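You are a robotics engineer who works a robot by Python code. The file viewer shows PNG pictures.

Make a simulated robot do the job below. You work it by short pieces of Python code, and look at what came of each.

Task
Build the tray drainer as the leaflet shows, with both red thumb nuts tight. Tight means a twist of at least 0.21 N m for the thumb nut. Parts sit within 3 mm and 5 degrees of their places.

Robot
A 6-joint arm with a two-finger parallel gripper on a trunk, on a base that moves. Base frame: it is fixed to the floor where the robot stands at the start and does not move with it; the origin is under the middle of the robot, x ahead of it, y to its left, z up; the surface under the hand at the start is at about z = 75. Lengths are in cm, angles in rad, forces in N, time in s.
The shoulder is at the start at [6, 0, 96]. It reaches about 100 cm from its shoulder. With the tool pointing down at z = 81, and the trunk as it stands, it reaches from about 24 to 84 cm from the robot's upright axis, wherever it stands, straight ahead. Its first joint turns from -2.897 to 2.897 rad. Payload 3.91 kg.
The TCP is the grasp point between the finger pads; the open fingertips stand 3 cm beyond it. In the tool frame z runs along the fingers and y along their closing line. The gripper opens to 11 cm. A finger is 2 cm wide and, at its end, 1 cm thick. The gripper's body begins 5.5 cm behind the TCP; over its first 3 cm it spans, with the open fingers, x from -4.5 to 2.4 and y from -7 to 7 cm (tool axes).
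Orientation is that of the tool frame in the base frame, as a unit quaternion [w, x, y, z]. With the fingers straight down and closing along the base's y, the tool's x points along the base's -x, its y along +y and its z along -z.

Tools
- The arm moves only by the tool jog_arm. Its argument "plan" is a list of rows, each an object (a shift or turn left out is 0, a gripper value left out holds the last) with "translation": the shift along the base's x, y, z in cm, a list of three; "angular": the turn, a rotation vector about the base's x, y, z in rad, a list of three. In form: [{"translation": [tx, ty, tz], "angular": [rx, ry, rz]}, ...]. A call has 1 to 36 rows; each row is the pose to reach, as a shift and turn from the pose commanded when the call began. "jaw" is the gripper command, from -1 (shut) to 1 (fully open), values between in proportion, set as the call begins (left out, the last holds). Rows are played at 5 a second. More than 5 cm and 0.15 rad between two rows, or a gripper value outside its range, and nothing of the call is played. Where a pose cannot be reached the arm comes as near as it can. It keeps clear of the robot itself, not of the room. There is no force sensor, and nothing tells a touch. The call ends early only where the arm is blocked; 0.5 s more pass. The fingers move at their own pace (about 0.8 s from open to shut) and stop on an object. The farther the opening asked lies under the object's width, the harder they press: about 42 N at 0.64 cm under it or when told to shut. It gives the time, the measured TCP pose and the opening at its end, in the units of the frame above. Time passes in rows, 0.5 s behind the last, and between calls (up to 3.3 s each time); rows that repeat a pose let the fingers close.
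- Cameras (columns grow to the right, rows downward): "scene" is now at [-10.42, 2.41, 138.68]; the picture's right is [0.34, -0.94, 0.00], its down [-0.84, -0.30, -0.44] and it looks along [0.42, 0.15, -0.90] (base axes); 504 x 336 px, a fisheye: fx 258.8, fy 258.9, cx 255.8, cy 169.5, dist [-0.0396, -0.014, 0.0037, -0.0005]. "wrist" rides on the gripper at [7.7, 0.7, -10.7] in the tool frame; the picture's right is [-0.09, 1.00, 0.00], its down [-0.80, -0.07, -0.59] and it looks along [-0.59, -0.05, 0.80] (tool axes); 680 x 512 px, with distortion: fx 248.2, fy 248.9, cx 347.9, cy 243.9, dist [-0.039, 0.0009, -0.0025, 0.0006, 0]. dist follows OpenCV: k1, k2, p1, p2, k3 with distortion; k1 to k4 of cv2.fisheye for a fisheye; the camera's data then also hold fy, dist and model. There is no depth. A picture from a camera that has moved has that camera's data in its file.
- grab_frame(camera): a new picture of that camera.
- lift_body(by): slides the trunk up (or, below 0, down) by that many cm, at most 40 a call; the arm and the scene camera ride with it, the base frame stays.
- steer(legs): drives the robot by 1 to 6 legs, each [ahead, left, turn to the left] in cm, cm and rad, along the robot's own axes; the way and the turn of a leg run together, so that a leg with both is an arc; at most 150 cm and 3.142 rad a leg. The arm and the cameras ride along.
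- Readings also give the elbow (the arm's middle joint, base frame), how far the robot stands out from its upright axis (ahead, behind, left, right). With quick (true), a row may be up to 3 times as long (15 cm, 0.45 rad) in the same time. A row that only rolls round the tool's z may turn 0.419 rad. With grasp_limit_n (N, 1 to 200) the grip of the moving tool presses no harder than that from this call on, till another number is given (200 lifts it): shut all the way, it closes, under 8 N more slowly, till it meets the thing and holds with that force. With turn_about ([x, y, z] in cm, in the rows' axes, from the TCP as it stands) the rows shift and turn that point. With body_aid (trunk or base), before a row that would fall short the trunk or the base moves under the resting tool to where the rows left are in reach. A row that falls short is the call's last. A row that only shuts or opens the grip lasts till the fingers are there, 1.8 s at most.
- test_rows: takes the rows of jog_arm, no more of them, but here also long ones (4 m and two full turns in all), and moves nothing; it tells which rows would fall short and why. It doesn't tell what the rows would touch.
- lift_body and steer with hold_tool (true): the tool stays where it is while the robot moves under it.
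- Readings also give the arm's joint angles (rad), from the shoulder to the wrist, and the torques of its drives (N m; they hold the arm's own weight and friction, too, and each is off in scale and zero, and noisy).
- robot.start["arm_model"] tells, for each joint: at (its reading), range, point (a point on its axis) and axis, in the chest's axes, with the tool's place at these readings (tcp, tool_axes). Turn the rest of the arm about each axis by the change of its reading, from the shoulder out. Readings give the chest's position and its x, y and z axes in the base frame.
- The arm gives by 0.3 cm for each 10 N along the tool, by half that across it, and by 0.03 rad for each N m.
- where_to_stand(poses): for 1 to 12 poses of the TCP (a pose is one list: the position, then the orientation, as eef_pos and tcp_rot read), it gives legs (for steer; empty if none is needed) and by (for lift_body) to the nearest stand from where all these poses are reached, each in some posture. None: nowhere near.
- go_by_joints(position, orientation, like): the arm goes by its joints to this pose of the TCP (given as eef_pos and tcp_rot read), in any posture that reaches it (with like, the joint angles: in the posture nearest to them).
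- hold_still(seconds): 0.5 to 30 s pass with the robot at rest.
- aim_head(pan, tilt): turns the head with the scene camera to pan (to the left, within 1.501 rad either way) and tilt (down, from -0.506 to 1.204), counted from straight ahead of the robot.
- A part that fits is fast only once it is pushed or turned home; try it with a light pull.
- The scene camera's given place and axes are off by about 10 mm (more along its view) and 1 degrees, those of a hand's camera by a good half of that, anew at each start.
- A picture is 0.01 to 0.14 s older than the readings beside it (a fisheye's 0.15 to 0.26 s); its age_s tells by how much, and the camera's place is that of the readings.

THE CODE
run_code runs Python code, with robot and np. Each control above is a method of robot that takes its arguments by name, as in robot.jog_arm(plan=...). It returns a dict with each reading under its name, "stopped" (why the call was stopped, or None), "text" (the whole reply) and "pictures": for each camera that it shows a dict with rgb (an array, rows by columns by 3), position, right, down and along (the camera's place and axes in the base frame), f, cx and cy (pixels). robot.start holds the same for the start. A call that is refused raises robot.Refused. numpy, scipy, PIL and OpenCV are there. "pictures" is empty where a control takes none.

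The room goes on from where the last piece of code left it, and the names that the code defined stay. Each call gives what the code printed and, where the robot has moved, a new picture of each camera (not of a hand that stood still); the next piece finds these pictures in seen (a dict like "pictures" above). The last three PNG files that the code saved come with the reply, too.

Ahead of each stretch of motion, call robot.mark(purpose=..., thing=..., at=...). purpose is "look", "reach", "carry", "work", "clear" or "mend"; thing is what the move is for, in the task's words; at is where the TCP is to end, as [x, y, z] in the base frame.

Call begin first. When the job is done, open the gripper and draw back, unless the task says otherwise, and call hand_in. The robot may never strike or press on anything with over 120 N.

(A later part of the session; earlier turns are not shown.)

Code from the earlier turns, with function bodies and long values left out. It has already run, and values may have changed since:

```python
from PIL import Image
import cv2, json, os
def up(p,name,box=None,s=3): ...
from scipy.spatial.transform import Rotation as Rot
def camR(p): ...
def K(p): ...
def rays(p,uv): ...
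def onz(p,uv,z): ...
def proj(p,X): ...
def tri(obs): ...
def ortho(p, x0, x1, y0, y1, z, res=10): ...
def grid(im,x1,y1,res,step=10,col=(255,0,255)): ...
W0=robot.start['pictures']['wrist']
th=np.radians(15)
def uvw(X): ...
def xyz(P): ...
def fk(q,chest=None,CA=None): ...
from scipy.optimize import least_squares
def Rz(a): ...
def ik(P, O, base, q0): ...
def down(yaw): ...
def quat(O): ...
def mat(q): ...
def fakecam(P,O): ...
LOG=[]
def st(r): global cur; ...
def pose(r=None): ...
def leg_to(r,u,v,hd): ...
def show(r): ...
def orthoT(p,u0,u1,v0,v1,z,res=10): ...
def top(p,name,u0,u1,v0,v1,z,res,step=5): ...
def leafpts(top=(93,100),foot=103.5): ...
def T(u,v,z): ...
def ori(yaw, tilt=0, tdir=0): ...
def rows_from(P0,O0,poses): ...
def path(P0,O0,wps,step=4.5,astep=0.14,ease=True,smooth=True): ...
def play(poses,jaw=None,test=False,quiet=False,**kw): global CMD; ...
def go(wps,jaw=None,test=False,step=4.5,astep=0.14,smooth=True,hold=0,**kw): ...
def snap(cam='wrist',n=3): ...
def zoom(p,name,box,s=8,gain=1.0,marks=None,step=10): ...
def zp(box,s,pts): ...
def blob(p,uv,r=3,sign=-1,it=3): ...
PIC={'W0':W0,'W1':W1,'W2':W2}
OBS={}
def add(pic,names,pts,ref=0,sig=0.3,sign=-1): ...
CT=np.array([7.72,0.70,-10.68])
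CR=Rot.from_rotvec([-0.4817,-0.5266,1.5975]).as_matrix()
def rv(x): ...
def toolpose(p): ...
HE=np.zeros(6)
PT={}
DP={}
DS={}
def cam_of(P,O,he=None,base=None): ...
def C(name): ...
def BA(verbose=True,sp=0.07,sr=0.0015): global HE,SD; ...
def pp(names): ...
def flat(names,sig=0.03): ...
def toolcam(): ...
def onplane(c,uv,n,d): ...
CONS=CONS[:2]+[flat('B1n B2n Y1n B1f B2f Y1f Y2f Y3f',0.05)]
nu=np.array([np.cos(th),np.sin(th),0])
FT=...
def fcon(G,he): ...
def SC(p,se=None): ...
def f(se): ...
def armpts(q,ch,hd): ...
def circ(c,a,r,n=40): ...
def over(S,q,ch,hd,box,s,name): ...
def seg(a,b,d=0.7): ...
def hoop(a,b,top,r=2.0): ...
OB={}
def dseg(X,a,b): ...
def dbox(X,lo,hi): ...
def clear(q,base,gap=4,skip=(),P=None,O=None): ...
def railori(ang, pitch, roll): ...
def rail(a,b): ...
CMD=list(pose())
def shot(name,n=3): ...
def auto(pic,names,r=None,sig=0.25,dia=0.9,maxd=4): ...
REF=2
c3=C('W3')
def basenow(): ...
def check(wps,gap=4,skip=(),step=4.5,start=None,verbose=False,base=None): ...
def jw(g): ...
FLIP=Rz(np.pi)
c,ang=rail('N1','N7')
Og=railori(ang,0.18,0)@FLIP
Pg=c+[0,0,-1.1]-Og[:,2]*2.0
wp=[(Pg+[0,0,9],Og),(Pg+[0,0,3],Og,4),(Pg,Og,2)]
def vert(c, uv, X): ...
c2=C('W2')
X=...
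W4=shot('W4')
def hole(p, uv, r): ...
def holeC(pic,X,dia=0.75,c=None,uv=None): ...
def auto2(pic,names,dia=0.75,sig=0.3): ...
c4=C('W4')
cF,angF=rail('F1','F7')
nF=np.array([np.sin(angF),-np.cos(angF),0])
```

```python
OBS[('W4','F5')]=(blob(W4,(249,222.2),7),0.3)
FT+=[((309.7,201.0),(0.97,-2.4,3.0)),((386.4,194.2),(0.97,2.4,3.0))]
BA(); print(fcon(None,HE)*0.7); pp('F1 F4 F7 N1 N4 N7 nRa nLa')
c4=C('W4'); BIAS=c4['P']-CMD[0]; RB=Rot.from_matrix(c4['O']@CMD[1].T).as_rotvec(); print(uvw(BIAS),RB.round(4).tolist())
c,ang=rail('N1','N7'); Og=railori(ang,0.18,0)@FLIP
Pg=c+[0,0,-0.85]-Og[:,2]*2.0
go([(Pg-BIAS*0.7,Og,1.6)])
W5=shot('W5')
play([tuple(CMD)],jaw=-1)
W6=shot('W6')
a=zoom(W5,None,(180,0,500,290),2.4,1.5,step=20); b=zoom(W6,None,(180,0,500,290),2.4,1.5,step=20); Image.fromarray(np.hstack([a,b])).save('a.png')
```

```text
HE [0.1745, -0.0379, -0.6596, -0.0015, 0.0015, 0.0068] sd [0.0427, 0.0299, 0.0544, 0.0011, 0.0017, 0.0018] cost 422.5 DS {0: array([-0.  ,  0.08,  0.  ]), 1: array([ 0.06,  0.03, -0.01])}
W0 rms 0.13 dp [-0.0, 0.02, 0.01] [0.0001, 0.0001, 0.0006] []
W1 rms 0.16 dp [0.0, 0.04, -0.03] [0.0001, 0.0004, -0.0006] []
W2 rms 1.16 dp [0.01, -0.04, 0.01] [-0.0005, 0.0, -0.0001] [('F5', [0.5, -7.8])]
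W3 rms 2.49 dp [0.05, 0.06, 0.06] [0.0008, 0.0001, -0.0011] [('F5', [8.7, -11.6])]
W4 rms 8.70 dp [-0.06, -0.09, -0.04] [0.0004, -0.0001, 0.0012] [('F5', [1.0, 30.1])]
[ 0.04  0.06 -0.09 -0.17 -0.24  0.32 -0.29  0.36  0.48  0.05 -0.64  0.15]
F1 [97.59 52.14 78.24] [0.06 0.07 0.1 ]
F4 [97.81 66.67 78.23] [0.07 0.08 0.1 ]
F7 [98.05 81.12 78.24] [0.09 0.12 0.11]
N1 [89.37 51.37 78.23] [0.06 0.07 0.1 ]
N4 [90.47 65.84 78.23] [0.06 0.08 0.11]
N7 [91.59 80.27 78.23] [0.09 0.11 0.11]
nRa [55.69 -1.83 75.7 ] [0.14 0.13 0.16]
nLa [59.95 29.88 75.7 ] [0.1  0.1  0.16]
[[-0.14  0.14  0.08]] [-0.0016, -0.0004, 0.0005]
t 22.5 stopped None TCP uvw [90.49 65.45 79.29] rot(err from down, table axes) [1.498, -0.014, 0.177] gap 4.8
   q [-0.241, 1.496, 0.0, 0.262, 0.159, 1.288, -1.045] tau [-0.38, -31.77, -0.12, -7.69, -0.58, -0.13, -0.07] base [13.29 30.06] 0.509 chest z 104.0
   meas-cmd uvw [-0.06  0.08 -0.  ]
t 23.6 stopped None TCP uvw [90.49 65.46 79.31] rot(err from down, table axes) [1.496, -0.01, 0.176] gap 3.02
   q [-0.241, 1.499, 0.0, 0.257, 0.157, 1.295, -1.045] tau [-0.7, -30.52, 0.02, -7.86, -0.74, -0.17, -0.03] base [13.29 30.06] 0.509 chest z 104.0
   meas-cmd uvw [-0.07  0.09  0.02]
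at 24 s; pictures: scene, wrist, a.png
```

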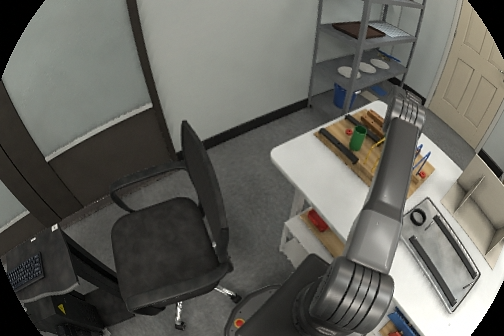

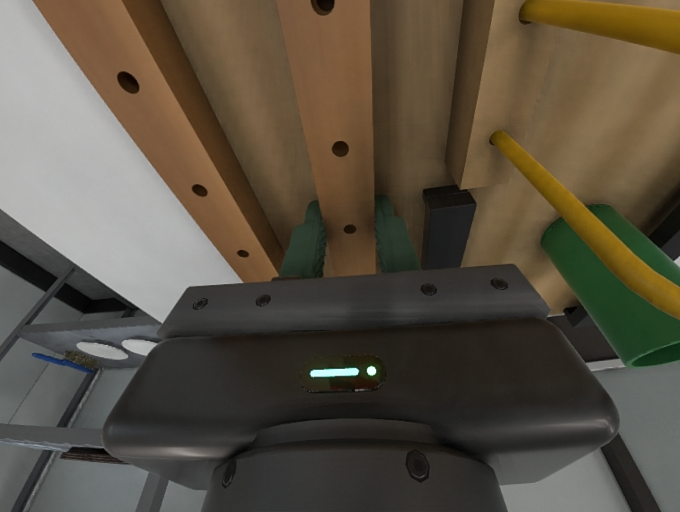

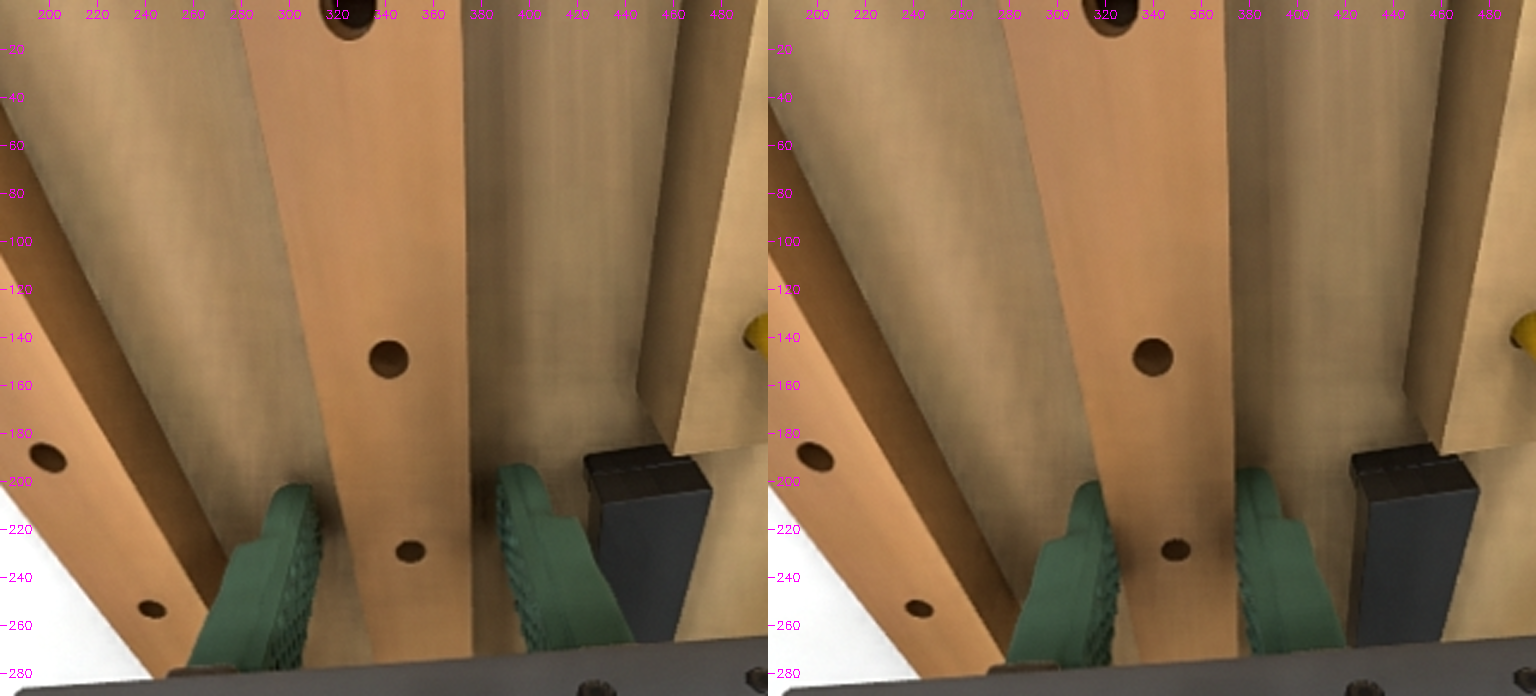

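```python
del OBS[('W4','F5')]; PT['F5']=(PT['F4']+PT['F6'])/2
auto2('W4','F2'); auto2('W5','F2 F3 F4 N3 N4'); auto2('W6','F2 F3 F4')
BA(); print(fcon(None,HE)*0.7); pp('F1 F4 F7 N1 N4 N7 nRa nLa pFR pFL sLb sRb')
def trayframe():
    cn=np.mean([PT[k] for k in 'nRa nRb nLa nLb'.split()],0); cf=np.mean([PT[k] for k in 'fRa fRb fLa fLb'.split()],0)
    e=sum(PT[a_]-PT[b_] for a_,b_ in (('nLa','nRa'),('nLb','nRb'),('fLa','fRa'),('fLb','fRb')))
    return (cn+cf)/2,np.arctan2(e[1],e[0]),np.linalg.norm(cf-cn),np.linalg.norm(e)/4
TC,TA,sp_,ln_=trayframe(); print(uvw(TC),TA-th-np.pi/2,sp_,ln_)
def TF(a,b,z=0):
    # a along the rails toward the ring, b across toward the far side, z over the pads' top
    return TC+a*np.array([np.cos(TA),np.sin(TA),0])+b*np.array([np.sin(TA),-np.cos(TA),0])+[0,0,z]
Oh=railori(TA,0.18,0)@FLIP
Ph=TF(0,8,2.5-0.85+7)-Oh[:,2]*2.0
P1=CMD[0].copy(); O1=CMD[1].copy()
wp=[(P1+[0,0,7],O1,3.5),(P1+T(-2.2,0,18),O1),(T(79,56,99),O1),(T(76,36,97),Oh),(Ph,Oh)]
check(wp,3.0)
def heldclear(wps,local,skip=(),step=4.5):
    out=[]
    for P,O in path(CMD[0],CMD[1],wps,step):
        X=local@O.T+P
        out.append(min((round(float(np.linalg.norm(X[:,None]-Y[None],axis=2).min()-r),1),k) for k,(Y,r) in OB.items() if k not in skip))
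    print('held:',out)
def railpts(c,ang):
    e=np.array([np.cos(ang),np.sin(ang),0]); n=np.array([np.sin(ang),-np.cos(ang),0])
    return np.vstack([seg(c-16*e+s*n+[0,0,z],c+16*e+s*n+[0,0,z],1) for s in (-1.5,1.5) for z in (0,-2.5)])
heldclear(wp,(railpts(c,ang)-P1)@O1)
```

```text
F2 [0.6 1.2] 0.77; 
F2 [-1.   0.9] 0.77; F3 [-1.2  0.2] 0.77; F4 [-0.8  0.4] 0.77; N3 [-0.8 -0. ] 0.76; N4 [-0.6  0.2] 0.77; 
F2 [1.6 1.8] 0.77; F3 [0.4 0.4] 0.77; F4 [0.2 0.3] 0.76; 
HE [0.1596, -0.0369, -0.6651, -0.0014, 0.0024, 0.0069] sd [0.0395, 0.0287, 0.0523, 0.0011, 0.0015, 0.0017] cost 15.3 DS {0: array([0.  , 0.09, 0.01]), 1: array([ 0.06,  0.04, -0.  ])}
W0 rms 0.14 dp [0.0, 0.02, 0.01] [0.0004, -0.0002, 0.0006] []
W1 rms 0.16 dp [0.01, 0.05, -0.02] [0.0003, 0.0001, -0.0004] []
W2 rms 0.15 dp [0.0, -0.04, 0.01] [-0.0002, -0.0001, 0.0005] []
W3 rms 0.04 dp [0.03, 0.07, 0.06] [0.0013, -0.0002, -0.0002] []
W4 rms 0.04 dp [-0.04, -0.09, -0.04] [0.0, 0.0002, -0.0] []
W5 rms 0.03 dp [-0.03, 0.01, -0.03] [0.0001, 0.0003, -0.0004] []
W6 rms 0.02 dp [0.02, -0.03, 0.01] [-0.0001, -0.0001, 0.0001] []
[ 0.05  0.06 -0.09 -0.17 -0.22  0.29 -0.26  0.35  0.48  0.03 -0.63  0.12]
F1 [97.6  52.17 78.23] [0.05 0.06 0.08]
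F4 [97.82 66.67 78.24] [0.05 0.07 0.08]
F7 [98.04 81.16 78.24] [0.07 0.1  0.08]
N1 [89.38 51.39 78.23] [0.05 0.06 0.08]
N4 [90.48 65.85 78.23] [0.04 0.07 0.08]
N7 [91.59 80.3  78.23] [0.07 0.09 0.08]
nRa [55.69 -1.82 75.68] [0.14 0.12 0.15]
nLa [59.96 29.9  75.68] [0.09 0.1  0.15]
pFR [72.97 -2.76 77.73] [0.39 0.2  0.57]
pFL [76.9  26.05 77.77] [0.12 0.11 0.18]
sLb [68.98 27.15 75.33] [0.1  0.1  0.17]
sRb [65.12 -1.65 75.18] [0.14 0.11 0.19]
[[67.04 12.78 75.68]] -0.1340099772784249 15.993692716852454 32.043594956482195
22 rows; ik err 0.00 min elbow 0.24 q end [ 0.55  1.    0.    1.16  0.21  1.03 -1.85] worst (1.5, 'Y3', 'body')
held: [(4.6, 'B2'), (4.6, 'B2'), (4.6, 'B2'), (4.1, 'B2'), (3.4, 'B2'), (3.1, 'B2'), (2.0, 'B2'), (2.2, 'B1'), (2.4, 'B1'), (2.3, 'B1'), (2.1, 'B1'), (1.7, 'B1'), (1.2, 'B2'), (0.7, 'B1'), (0.1, 'B2'), (0.2, 'B1'), (1.0, 'B1'), (4.5, 'B1'), (7.9, 'studs'), (6.9, 'studs'), (6.1, 'studs'), (6.0, 'studs')]
at 24 s; pictures: none, as the robot has not moved
```

```python
wp=[(P1+[0,0,7],O1,3.5),(P1+T(-1.8,0,17),O1),(T(82,58,100.3),O1),(T(76,27,100),Oh),(Ph+T(0,1.5,4),Oh),(Ph,Oh,3)]
check(wp,3.0); heldclear(wp,(railpts(c,ang)-P1)@O1)
robot.mark(purpose="carry", thing="first rail", at=(Ph-[0,0,7]).round(1).tolist())
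go(wp)
W7=shot('W7',5)
zoom(W7,'a.png',(0,0,680,400),2.3,1.2,marks=proj(C('W7'),list(PT.values())),step=50)
```

```text
22 rows; ik err 0.00 min elbow 0.24 q end [ 0.55  1.    0.    1.16  0.21  1.03 -1.85] worst (1.5, 'Y3', 'body')
held: [(4.6, 'B2'), (4.6, 'B2'), (4.6, 'B2'), (4.0, 'B2'), (3.3, 'B2'), (2.6, 'B2'), (3.2, 'B2'), (3.7, 'B1'), (3.7, 'B1'), (3.7, 'B1'), (3.7, 'B1'), (3.6, 'B1'), (3.6, 'B1'), (3.5, 'B1'), (3.4, 'B1'), (4.0, 'B1'), (6.3, 'B1'), (9.9, 'B1'), (9.5, 'studs'), (7.5, 'studs'), (6.3, 'studs'), (6.0, 'studs')]
t 29.0 stopped None TCP uvw [74.8  11.61 86.43] rot(err from down, table axes) [1.44, -0.023, 0.182] gap 0.0
   q [0.545, 0.984, 0.0, 1.178, 0.211, 1.019, -1.852] tau [-0.29, -24.23, -0.22, -5.4, -0.44, 0.01, -0.07] base [13.29 30.06] 0.509 chest z 104.06
   meas-cmd uvw [-0.12  0.25  0.13]
at 29 s; pictures: scene, wrist, a.png
```

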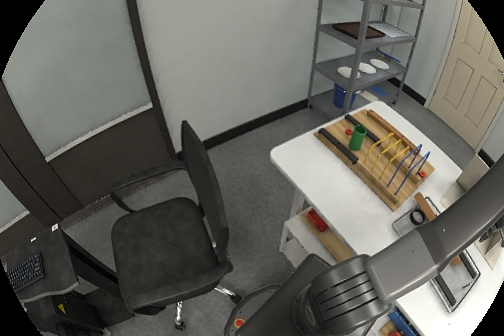

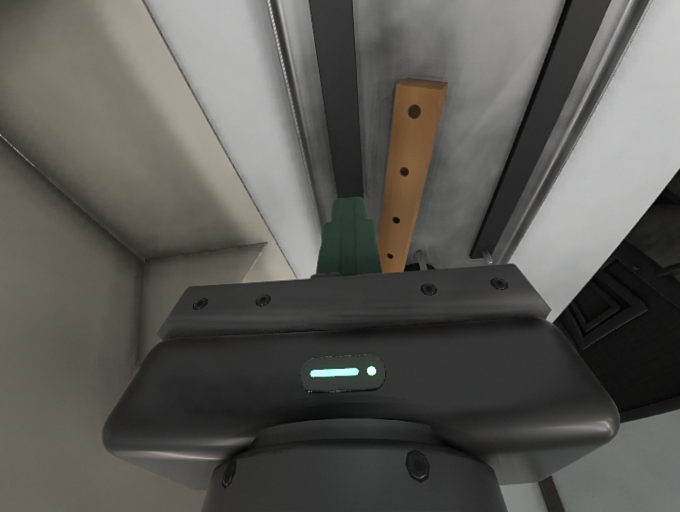

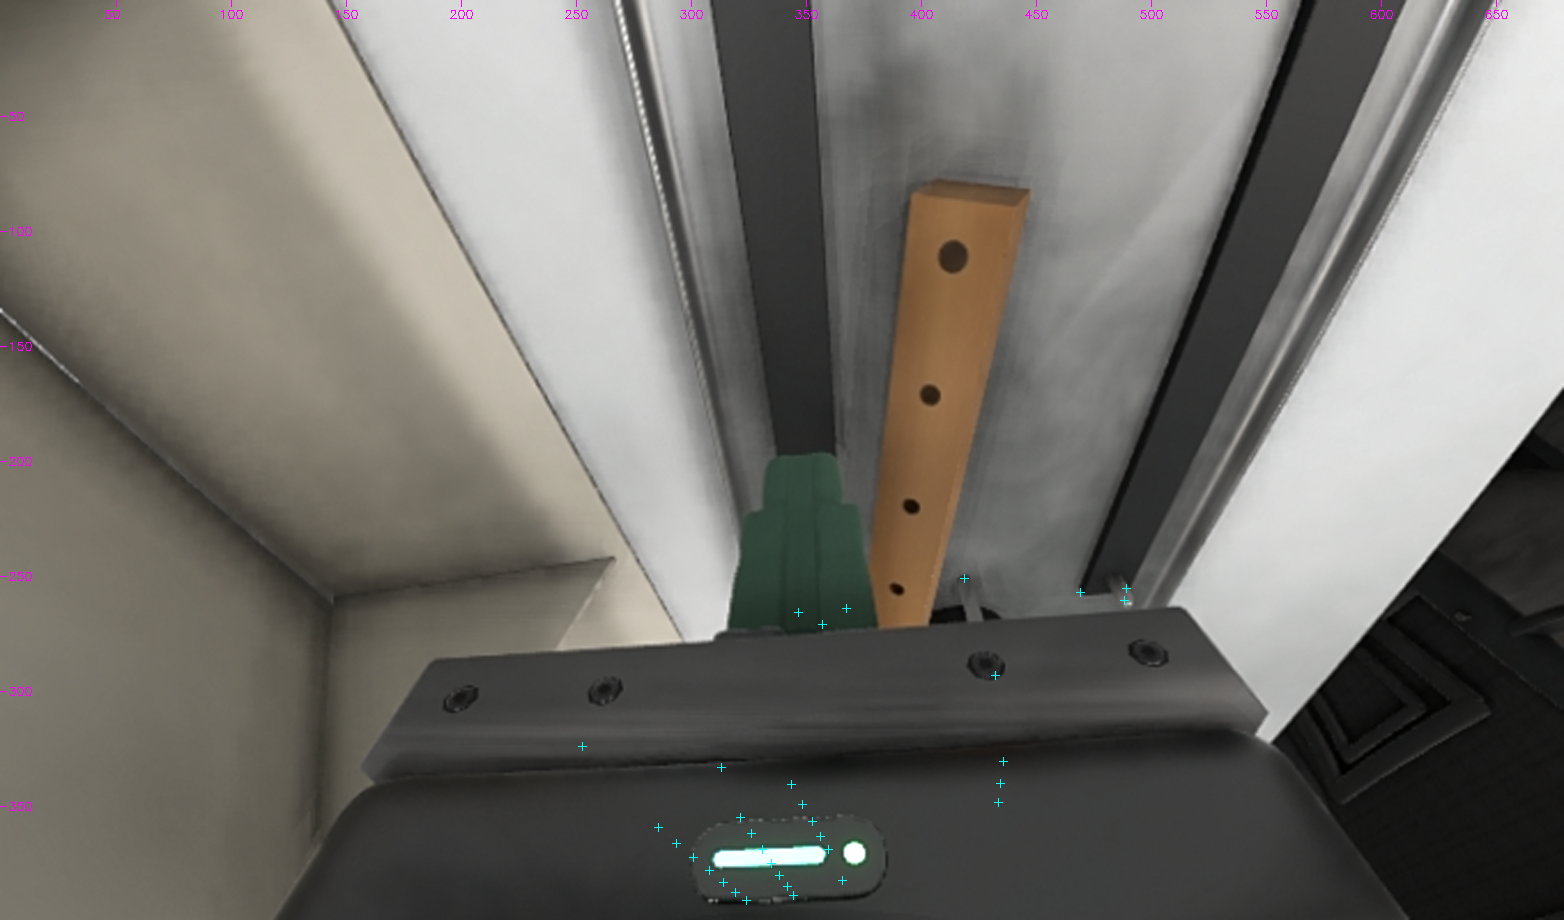

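```python
print(cur['text'])
S5=snap('scene',6)
s5=SC(S5)
ns='F1 F7 nutAh bdFR nRa nRb nLa nLb fLa fLb sLb sLt B1n B2n Y1n B1f B2f Y1f'.split()
zoom(S5,'a.png',(305,90,504,320),6,1.1,marks=proj(s5,[PT[n_] for n_ in ns]))
zoom(W7,'b.png',(330,60,520,285),6,1.5)
```

```text
time_s: 29.0
eef_pos: [69.25, 30.57, 86.43]
tcp_rot: [-0.06, 0.748, -0.657, -0.069]
finger_gap: 0.0
joint angles: [0.545, 0.984, 0.0, 1.178, 0.211, 1.019, -1.852]
joint torques: [-0.29, -24.23, -0.22, -5.4, -0.44, 0.01, -0.07]
elbow: [43.27, 34.23, 132.22]
joints allow a turn about the tool's z of: [4.712, -1.047]
trunk travel left (down, up): [-45.4, 8.6]
robot x, y, heading: [5.06, 32.48, 0.509]
stands out: [63.2, 28.0, 28.0, 44.5]
chest position: [5.39, 32.39, 104.06]
chest axes: [[0.8734, 0.487, -0.0014], [-0.487, 0.8734, 0.0012], [0.0018, -0.0003, 1.0]]
head pan, tilt: [0.752, 0.899]
at 29 s; pictures: a.png, b.png
```

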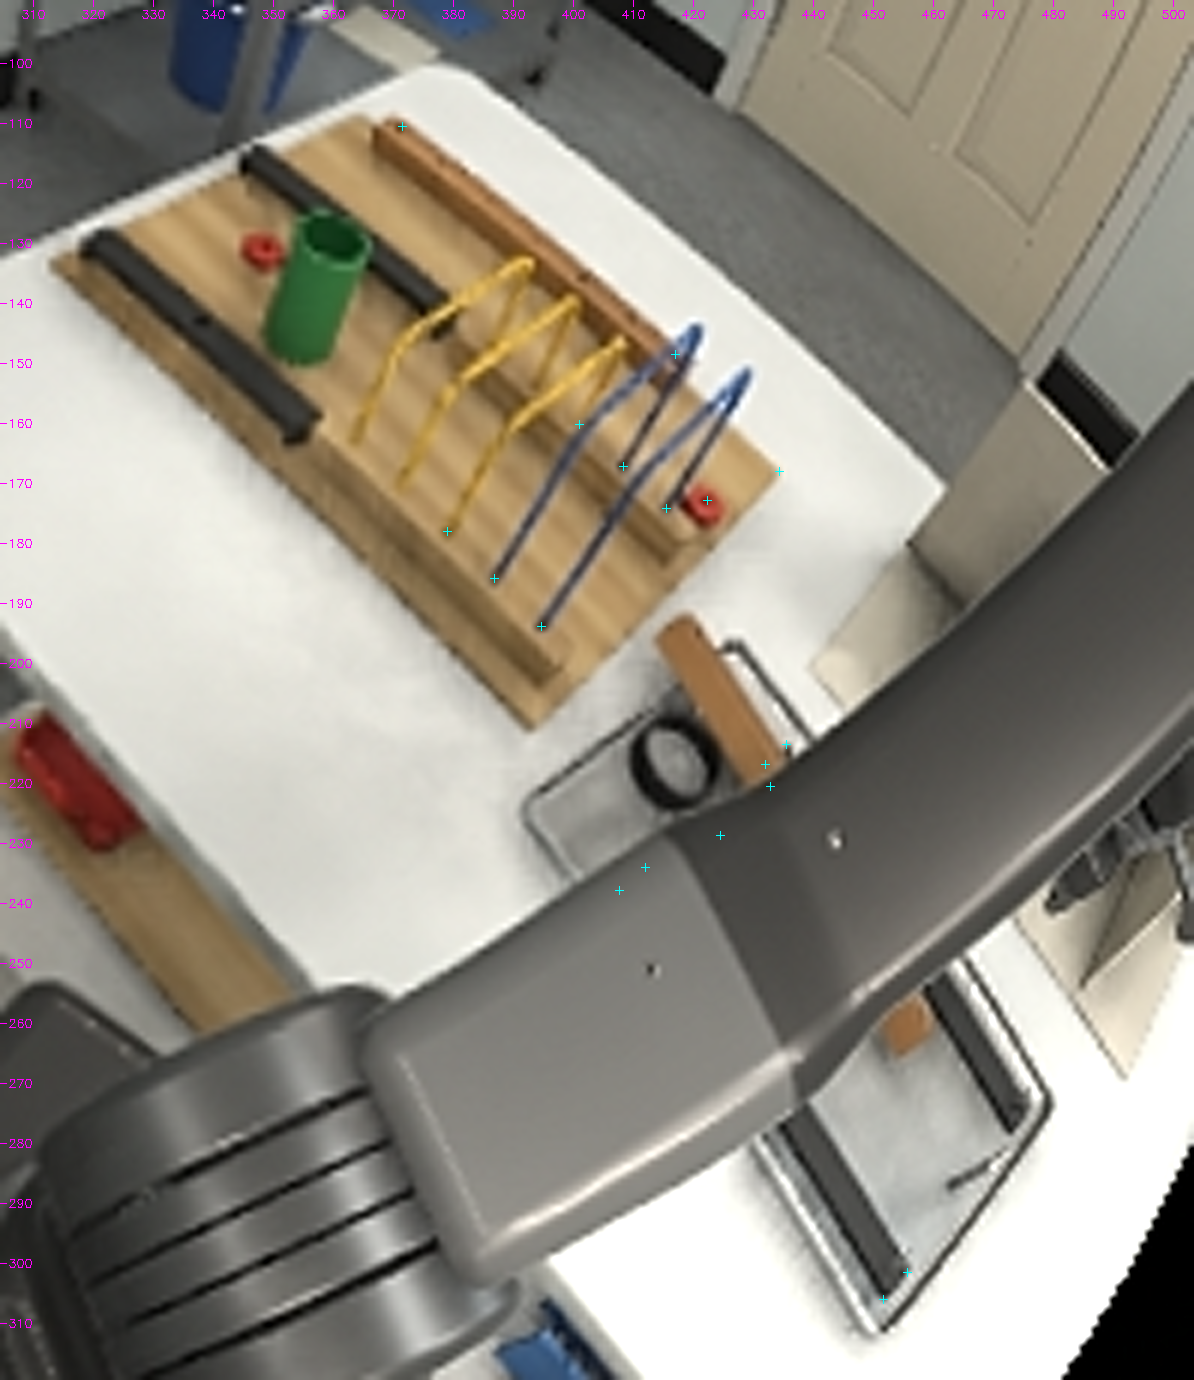

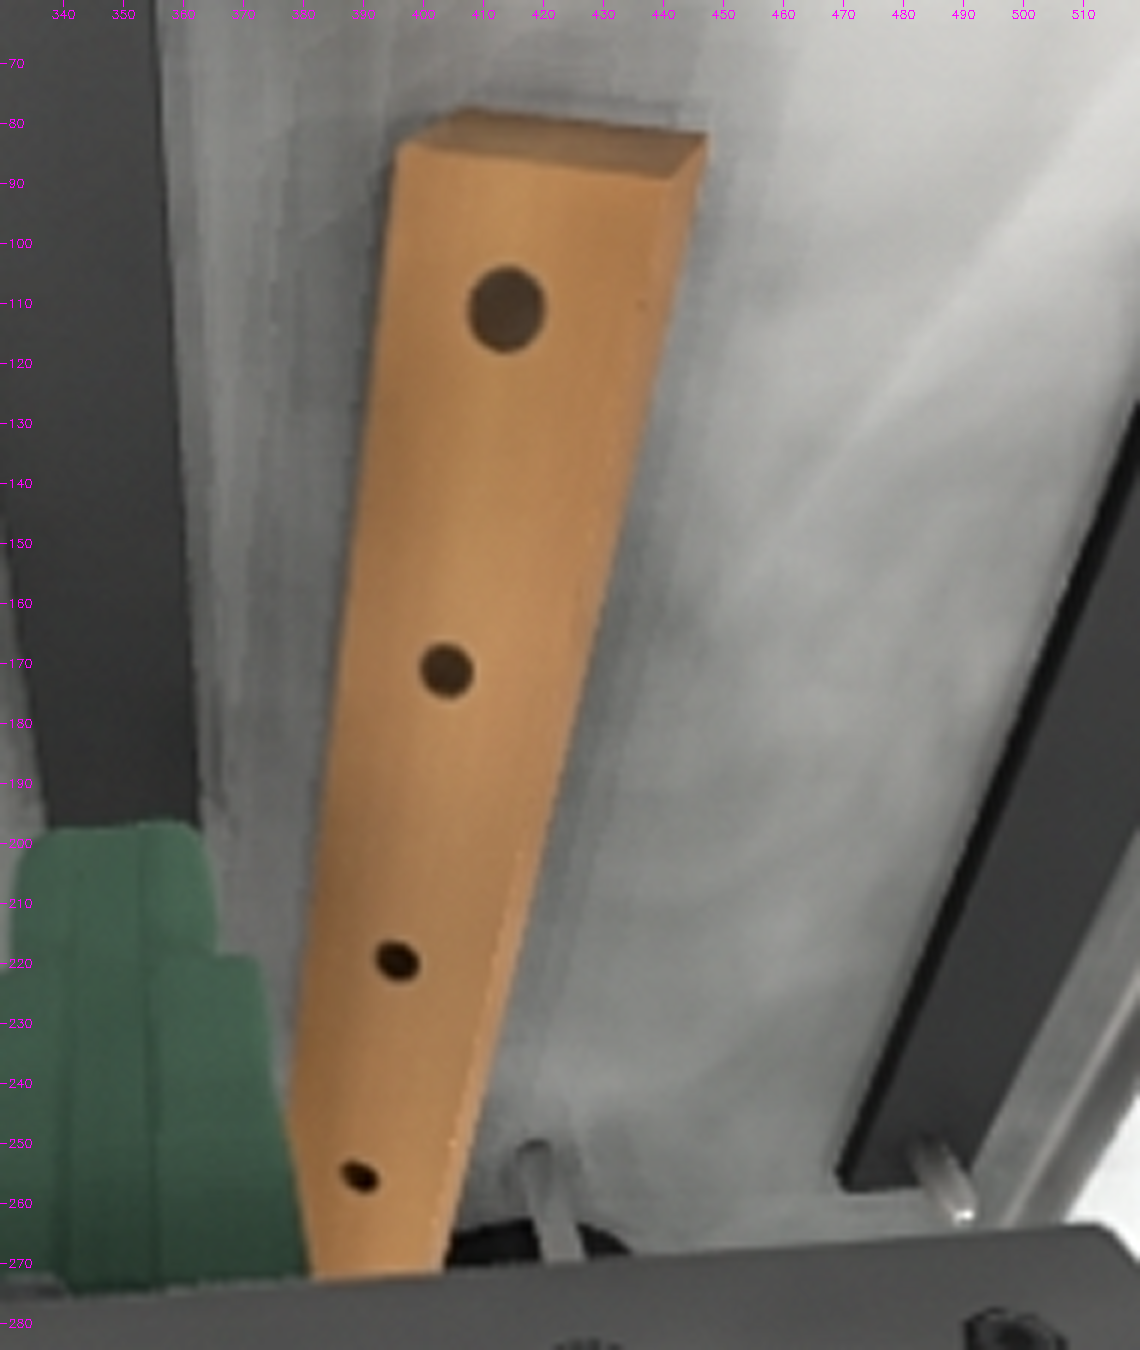

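```python
c7=C('W7')
uv=[blob(W7,x,r) for x,r in (((413.7,111),10),((403.7,171.2),7),((395.6,219.6),6),((389.3,255.6),5))]+zp((330,60),6,[(398,143),(672,179),(709,132),(463,106)])
# rail frame: x along (to the left), y to its left (toward the robot), z up from the top face
M=np.array([(-14.5,0,0),(-10,0,0),(-5,0,0),(0,0,0),(-16,-1.5,0),(-16,1.5,0),(-16,1.5,-2.5),(-16,-1.5,-2.5)])
R0=Rz(TA)
def f(x):
    Mm=M.copy(); Mm[6:,2]=-x[6]
    return ((proj(c7,Mm@(rv(x[3:6])@R0).T+x[:3])-np.array(uv))/np.array([.3]*4+[.7]*4)[:,None]).ravel()
s=least_squares(f,np.r_[T(73,26,79),0,0,0,2.5]); print(s.fun.round(1),s.x[6])
Xr=s.x[:3]; Rr=rv(s.x[3:6])@R0
print('centre top',uvw(Xr)); print('axes',uvw(Rr.T))
print(np.sqrt(np.diag(np.linalg.inv(s.jac.T@s.jac))).round(3).tolist())
cs=np.array([(a_,b_,z) for a_ in (-16,0,16) for b_ in (-1.5,1.5) for z in (0,-s.x[6])])
print(uvw(cs@Rr.T+Xr))
zoom(S5,'a.png',(385,170,485,290),10,1.1,marks=proj(s5,cs@Rr.T+Xr))
print('ring',uvw(onz(C('W1'),zp((185,90),6,[(1080,440),(1003,440),(1157,440),(1078,520)]),77.3)))
print([ (r['time_s'],r['finger_gap']) for r in LOG])
```

```text
[ 0.1  0.1 -0.  -0.4 -0.  -0.  -0.   0.2 -0.1  0.6 -0.1 -0.2  0.7  0.1 -0.5 -0.2] 2.440013200458421
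centre top [[72.75 23.03 78.72]]
axes [[ 0.22  0.97  0.04]
 [-0.87  0.18  0.46]
 [ 0.44 -0.14  0.89]]
[0.027, 0.044, 0.047, 0.009, 0.023, 0.003, 0.233]
[[70.48  7.18 77.39]
 [69.4   7.51 75.22]
 [67.87  7.72 78.76]
 [66.8   8.05 76.6 ]
 [74.05 22.76 78.03]
 [72.98 23.1  75.87]
 [71.44 23.3  79.41]
 [70.37 23.64 77.24]
 [77.62 38.34 78.68]
 [76.55 38.68 76.51]
 [75.01 38.88 80.06]
 [73.94 39.22 77.89]]
ring [[69.62 32.64 77.3 ]
 [69.32 29.6  77.3 ]
 [69.92 35.68 77.3 ]
 [72.89 32.36 77.3 ]]
[(14.1, 11.04), (21.7, 4.8), (22.5, 4.8), (23.6, 3.02), (29.0, 0.0)]
at 29 s; pictures: a.png
```

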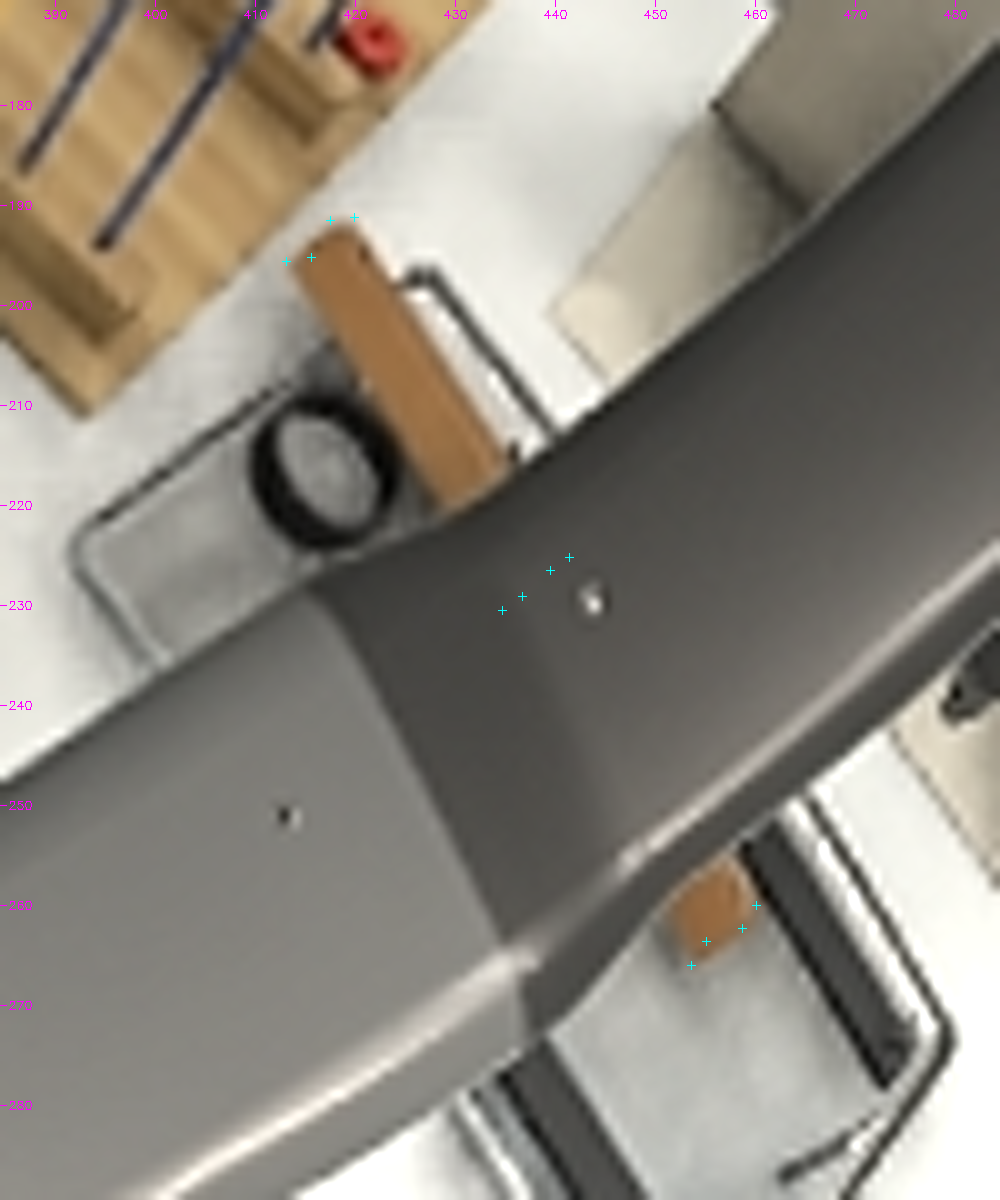

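```python
from scipy.ndimage import map_coordinates, gaussian_filter1d
PAR={'tx':TC[0],'ty':TC[1],'tz':TC[2],'ta':TA,'pL':16.0,'pW':1.35,'pT':0.45,'pS':8.0,'pinH':2.0,'stH':5.9}
PRI={'pT':(0.45,0.15),'pS':(8.0,0.01),'pinH':(2.0,0.3),'stH':(5.9,0.5)}
def TFp(p,a,b,z=0):
    return np.array([p['tx']+a*np.cos(p['ta'])+b*np.sin(p['ta']),p['ty']+a*np.sin(p['ta'])-b*np.cos(p['ta']),p['tz']+z])
def TF(a,b,z=0): return TFp(PAR,a,b,z)
def derived(p):
    D={}
    for k,sb in (('n',-1),('f',1)):
        for e,sa in (('R',-1),('L',1)):
            for w,sw in (('a',-1),('b',1)):
                D[k+e+w]=TFp(p,sa*p['pL'],sb*p['pS']+sw*p['pW']); D[k+e+w+'_']=D[k+e+w]-[0,0,p['pT']]
            D['p'+k.upper()+e]=TFp(p,sa*14.5,sb*p['pS'],p['pinH'])
    for e,sa in (('R',-1),('L',1)):
        D['s'+e+'b']=TFp(p,sa*14.5,0,-p['pT']); D['s'+e+'t']=TFp(p,sa*14.5,0,p['stH'])
    for fn in DER: D.update(fn(p))
    return D
DER=[]; LOBS={}
def edgepts(c,A,B,n=20,t0=0.03,t1=0.97,sr=4,mask=None,pol=0,chan=None,minc=6):
    g=c['rgb'].astype(np.float32); g=g.mean(2) if chan is None else g@np.array(chan,np.float32)
    out=[]
    for t in np.linspace(t0,t1,n):
        X=A+(B-A)*t; u=proj(c,[X,X+(B-A)*1e-3])
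        if not np.isfinite(u).all() or not(4<u[0,0]<675 and 4<u[0,1]<507): continue
        if mask is not None and mask[int(u[0,1]),int(u[0,0])]: continue
        d=u[1]-u[0]; d/=np.linalg.norm(d); nn=np.array([-d[1],d[0]]); s=np.arange(-sr-2,sr+2.01,0.25)
        pr=np.mean([map_coordinates(g,[(u[0,1]+k*d[1])+s*nn[1],(u[0,0]+k*d[0])+s*nn[0]],order=1,mode='nearest') for k in (-2,-1,0,1,2)],0)
        gr=gaussian_filter1d(pr,3,order=1)*4; gr=np.abs(gr) if pol==0 else gr*pol
        gr[np.abs(s)>sr]=0; i=gr.argmax()
        if gr[i]<minc or abs(s[i])>=sr-0.2: continue
        den=gr[i-1]-2*gr[i]+gr[i+1]; out.append(u[0]+nn*(s[i]+(0.125*(gr[i-1]-gr[i+1])/den if den<0 else 0)))
    return np.array(out).reshape(-1,2)
def handmask(p,extra=None):
    m=np.zeros((512,680),np.uint8)
    cv2.fillPoly(m,[np.array([(178,283),(522,261),(552,310),(548,318),(622,420),(610,455),(500,512),(205,512),(104,455),(101,425),(160,340),(153,330)],np.int32)],1)
    r=p['rgb'].astype(int); gm=((r[...,1]>r[...,0]*1.18+2)&(r[...,1]>r[...,2]*1.04)); m|=cv2.morphologyEx(gm.astype(np.uint8),cv2.MORPH_OPEN,np.ones((3,3),np.uint8))
    if extra is not None: m|=extra.astype(np.uint8)
    return cv2.dilate(m,np.ones((11,11),np.uint8))
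def woodmask(p):
    r=p['rgb'].astype(int); return (r[...,0]>r[...,2]*1.35+6)
def padlines(pic,pads='nf',sr=3.5,ends=True):
    c=C(pic); D=derived(PAR); m=handmask(PIC[pic],woodmask(PIC[pic])); allp=[]
    for k in pads:
        ctr=np.mean([D[k+x] for x in ('Ra','Rb','La','Lb')],0)
        for a_,b_,n in (('Ra','La',24),('Rb','Lb',24))+((('Ra','Rb',4),('La','Lb',4)) if ends else ()):
            A,B=D[k+a_],D[k+b_]; o=(A+B)/2-ctr; s='_' if (c['position']-A)@o>0 else ''
            A,B=D[k+a_+s],D[k+b_+s]
            u=edgepts(c,A,B,n,*((0.06,0.94) if n>4 else (0.15,0.85)),sr=sr,mask=m,minc=10)
            if len(u): LOBS[(pic,k+a_+s,k+b_+s)]=(u,0.25*np.sqrt(max(1,len(u)/4))); allp.append(u)
    return np.vstack(allp) if allp else np.zeros((0,2))
def BA(verbose=True,sp=0.07,sr=0.0015):
    global HE,SD
    Dn=derived(PAR); cnt={}
    for (pi,n_) in OBS: cnt.setdefault(n_,[]).append(pi)
    names=[n_ for n_ in cnt if n_ not in Dn and (len(cnt[n_])>=2 or n_ in PT)]
    pics=sorted({pi for (pi,n_) in OBS if n_ in names or n_ in Dn}|{k[0] for k in LOBS}); sts=sorted({PIC[p]['stance'] for p in pics}-{REF})
    for n_ in names:
        if n_ not in PT: PT[n_]=tri([(C(pi),OBS[(pi,n_)][0]) for pi in cnt[n_]])[0]
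    TP={p:toolpose(PIC[p]) for p in pics}; pk=list(PAR)
    byp={p:[n_ for n_ in list(names)+list(Dn) if (p,n_) in OBS] for p in pics}
    UV={p:np.array([OBS[(p,n_)][0] for n_ in byp[p]]) for p in pics}; SG={p:np.array([OBS[(p,n_)][1] for n_ in byp[p]]) for p in pics}
    idc=dict(toolcam()); idc['right'],idc['down'],idc['along']=np.eye(3)
    LN={p:[(k[1],k[2],(lambda r: r/r[:,2:])(rays(idc,v[0])),v[1]) for k,v in LOBS.items() if k[0]==p] for p in pics}
    X0=np.array([PT[n_] for n_ in names]); npic=len(pics)
    x0=np.r_[HE,np.concatenate([DP.get(p,np.zeros(6)) for p in pics]),np.concatenate([DS.get(s,np.zeros(3)) for s in sts]) if sts else [],[PAR[k] for k in pk],X0.ravel()]
    def un(x):
        k=6+6*npic; k2=k+3*len(sts); k3=k2+len(pk)
        return x[:6],x[6:k].reshape(-1,6),x[k:k2].reshape(-1,3),dict(zip(pk,x[k2:k3])),x[k3:].reshape(-1,3)
    def f(x,det=False):
        he,d,s,pa,X=un(x); out=[]; D={}; G=dict(zip(names,X)); G.update(derived(pa)); Rd=Rot.from_rotvec(d[:,3:]).as_matrix(); Rh=rv(he[3:])@CR
        for i,p in enumerate(pics):
            so=s[sts.index(PIC[p]['stance'])] if PIC[p]['stance']!=REF else 0
            O=Rd[i]@TP[p][1]; c=dict(idc); c['position']=TP[p][0]+d[i,:3]+so+O@(CT+he[:3]); Rm=O@Rh; c['right'],c['down'],c['along']=Rm.T
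            e=np.zeros((0,2)); le=[]
            if byp[p]: e=np.nan_to_num(proj(c,[G[n_] for n_ in byp[p]])-UV[p]); out.append((e/SG[p][:,None]).ravel())
            for a_,b_,r,sg in LN[p]:
                A=(G[a_]-c['position'])@Rm; B=(G[b_]-c['position'])@Rm
                n=np.array([A[1]*B[2]-A[2]*B[1],A[2]*B[0]-A[0]*B[2],A[0]*B[1]-A[1]*B[0]]); ee=248*(r@n)/np.hypot(n[0],n[1]); out.append(ee/sg); le.append((a_,b_,len(ee),round(float(np.median(ee)),2),round(float(ee.std()),2)))
            D[p]=(e,le)
        if det: return D
        out+=[he[:3]/0.6,he[3:]/0.008,(d[:,:3]/sp).ravel(),(d[:,3:]/sr).ravel(),(s/np.array([0.15,0.15,0.05])).ravel(),((X-X0)/20).ravel(),[(pa[k]-v[0])/v[1] for k,v in PRI.items()],[(pa[k]-PAR[k])/20 for k in pk]]
        for fn in CONS: out.append(np.atleast_1d(fn(G,he)))
        return np.concatenate(out)
    sol=least_squares(f,x0,loss='soft_l1',f_scale=2,x_scale='jac',max_nfev=15,ftol=1e-5)
    he,d,s,pa,X=un(sol.x); HE=he.copy(); PAR.update(pa)
    for i,p in enumerate(pics): DP[p]=d[i].copy()
    for i,k in enumerate(sts): DS[k]=s[i].copy()
    PT.update(zip(names,X.copy())); PT.update(derived(PAR))
    sd=np.sqrt(np.diag(np.linalg.inv(sol.jac.T@sol.jac))); hs,_,_,ps,Xs=un(sd); SD=dict(zip(names,Xs))
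    print('HE',np.round(HE,4).tolist(),'cost',round(sol.cost,1),'DS',DS)
    print('tray uvw',uvw(TF(0,0))[0],'yaw %.4f'%(PAR['ta']-th-np.pi/2),{k:(round(float(PAR[k]),3),round(float(ps[k]),3)) for k in pk})
    if verbose:
        D=f(sol.x,True)
        for p in (pics if verbose is True else verbose.split()):
            e,le=D[p]
            print(p,'rms %.2f'%(np.sqrt((e**2).mean()) if len(e) else 0),'dp',np.round(DP[p][:3],2).tolist(),np.round(DP[p][3:],4).tolist(),[(n_,x.round(1).tolist()) for n_,x,sg in zip(byp[p],e,SG[p]) if np.abs(x).max()>2*sg],le)
CONS=[flat('F1 F2 F3 F4 F5 F6 F7 N1 N2 N3 N4 N5 N6 N7'),flat('B1n B2n Y1n B1f B2f Y1f Y2f Y3f',0.05),fcon]
for k in list(OBS):
    if k[1][:2] in ('nR','nL','fR','fL'): OBS[k]=(OBS[k][0],0.9)
add('W7','sLb pNL',zp((330,60),6,[(536,1155),(964,1215)]),0,0.7)
E={}
for p in ('W0','W1','W2','W3','W7'):
    E[p]=padlines(p,'f' if p in('W2','W3') else 'nf',ends=p!='W2' and p!='W3')
for k in list(LOBS):
    if k[0]=='W2' and k[1].startswith('fRb'): del LOBS[k]
BA()
zoom(W7,'a.png',(290,0,640,285),4,1.3,marks=E['W7'],step=20)
zoom(W0,'b.png',(295,85,565,260),5,1.2,marks=E['W0'])
```

```text
HE [0.1636, -0.038, -0.6712, -0.0016, 0.0023, 0.0072] cost 26.5 DS {0: array([0.01, 0.14, 0.  ]), 1: array([ 0.04,  0.06, -0.  ])}
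tray uvw [67.04 12.79 75.91] yaw -0.1348 {'tx': (61.442, 0.061), 'ty': (29.702, 0.062), 'tz': (75.914, 0.073), 'ta': (1.698, 0.001), 'pL': (15.99, 0.021), 'pW': (1.301, 0.007), 'pT': (0.541, 0.028), 'pS': (8.0, 0.008), 'pinH': (1.926, 0.07), 'stH': (5.66, 0.133)}
W0 rms 0.30 dp [0.0, 0.03, 0.0] [0.0003, 0.0, 0.0006] [] [('nRa_', 'nLa_', 24, 0.03, 0.04), ('nRb', 'nLb', 24, -0.04, 0.04), ('nRa', 'nRb', 4, 0.03, 0.05), ('nLa', 'nLb', 4, -0.03, 0.04), ('fRa_', 'fLa_', 15, -0.04, 0.04), ('fRb', 'fLb', 15, 0.14, 0.08), ('fRa', 'fRb', 4, -0.02, 0.08), ('fLa', 'fLb', 3, 0.04, 0.1)]
W1 rms 0.27 dp [0.02, 0.04, -0.02] [0.0002, -0.0, -0.0005] [] [('nRa_', 'nLa_', 24, 0.11, 0.14), ('nRb', 'nLb', 24, -0.05, 0.1), ('nRa', 'nRb', 3, 0.14, 0.11), ('nLa', 'nLb', 4, 0.0, 0.11), ('fRa_', 'fLa_', 24, 0.12, 0.09), ('fRb', 'fLb', 24, -0.08, 0.13), ('fRa', 'fRb', 1, -0.18, 0.0), ('fLa', 'fLb', 4, 0.05, 0.05)]
W2 rms 0.15 dp [-0.01, -0.03, 0.02] [-0.0004, 0.0002, 0.0004] [] [('fRa', 'fLa', 22, 0.0, 0.04)]
W3 rms 0.04 dp [0.02, 0.07, 0.07] [0.0011, 0.0, -0.0004] [] [('fRa', 'fLa', 18, 0.01, 0.08), ('fRb_', 'fLb_', 21, -0.01, 0.06)]
W4 rms 0.04 dp [-0.04, -0.08, -0.03] [0.0, 0.0002, -0.0] [] []
W5 rms 0.03 dp [-0.03, 0.02, -0.02] [0.0001, 0.0003, -0.0004] [] []
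W6 rms 0.02 dp [0.02, -0.02, 0.02] [-0.0001, -0.0001, 0.0001] [] []
W7 rms 0.34 dp [0.01, -0.03, -0.03] [-0.0003, -0.0001, 0.0004] [] [('nRa', 'nLa', 19, 0.02, 0.07), ('nRb_', 'nLb_', 19, 0.04, 0.05), ('nLa', 'nLb', 3, -0.0, 0.05), ('fRa', 'fLa', 11, -0.07, 0.09), ('fRb', 'fLb', 7, 0.02, 0.04)]
at 29 s; pictures: a.png, b.png
```

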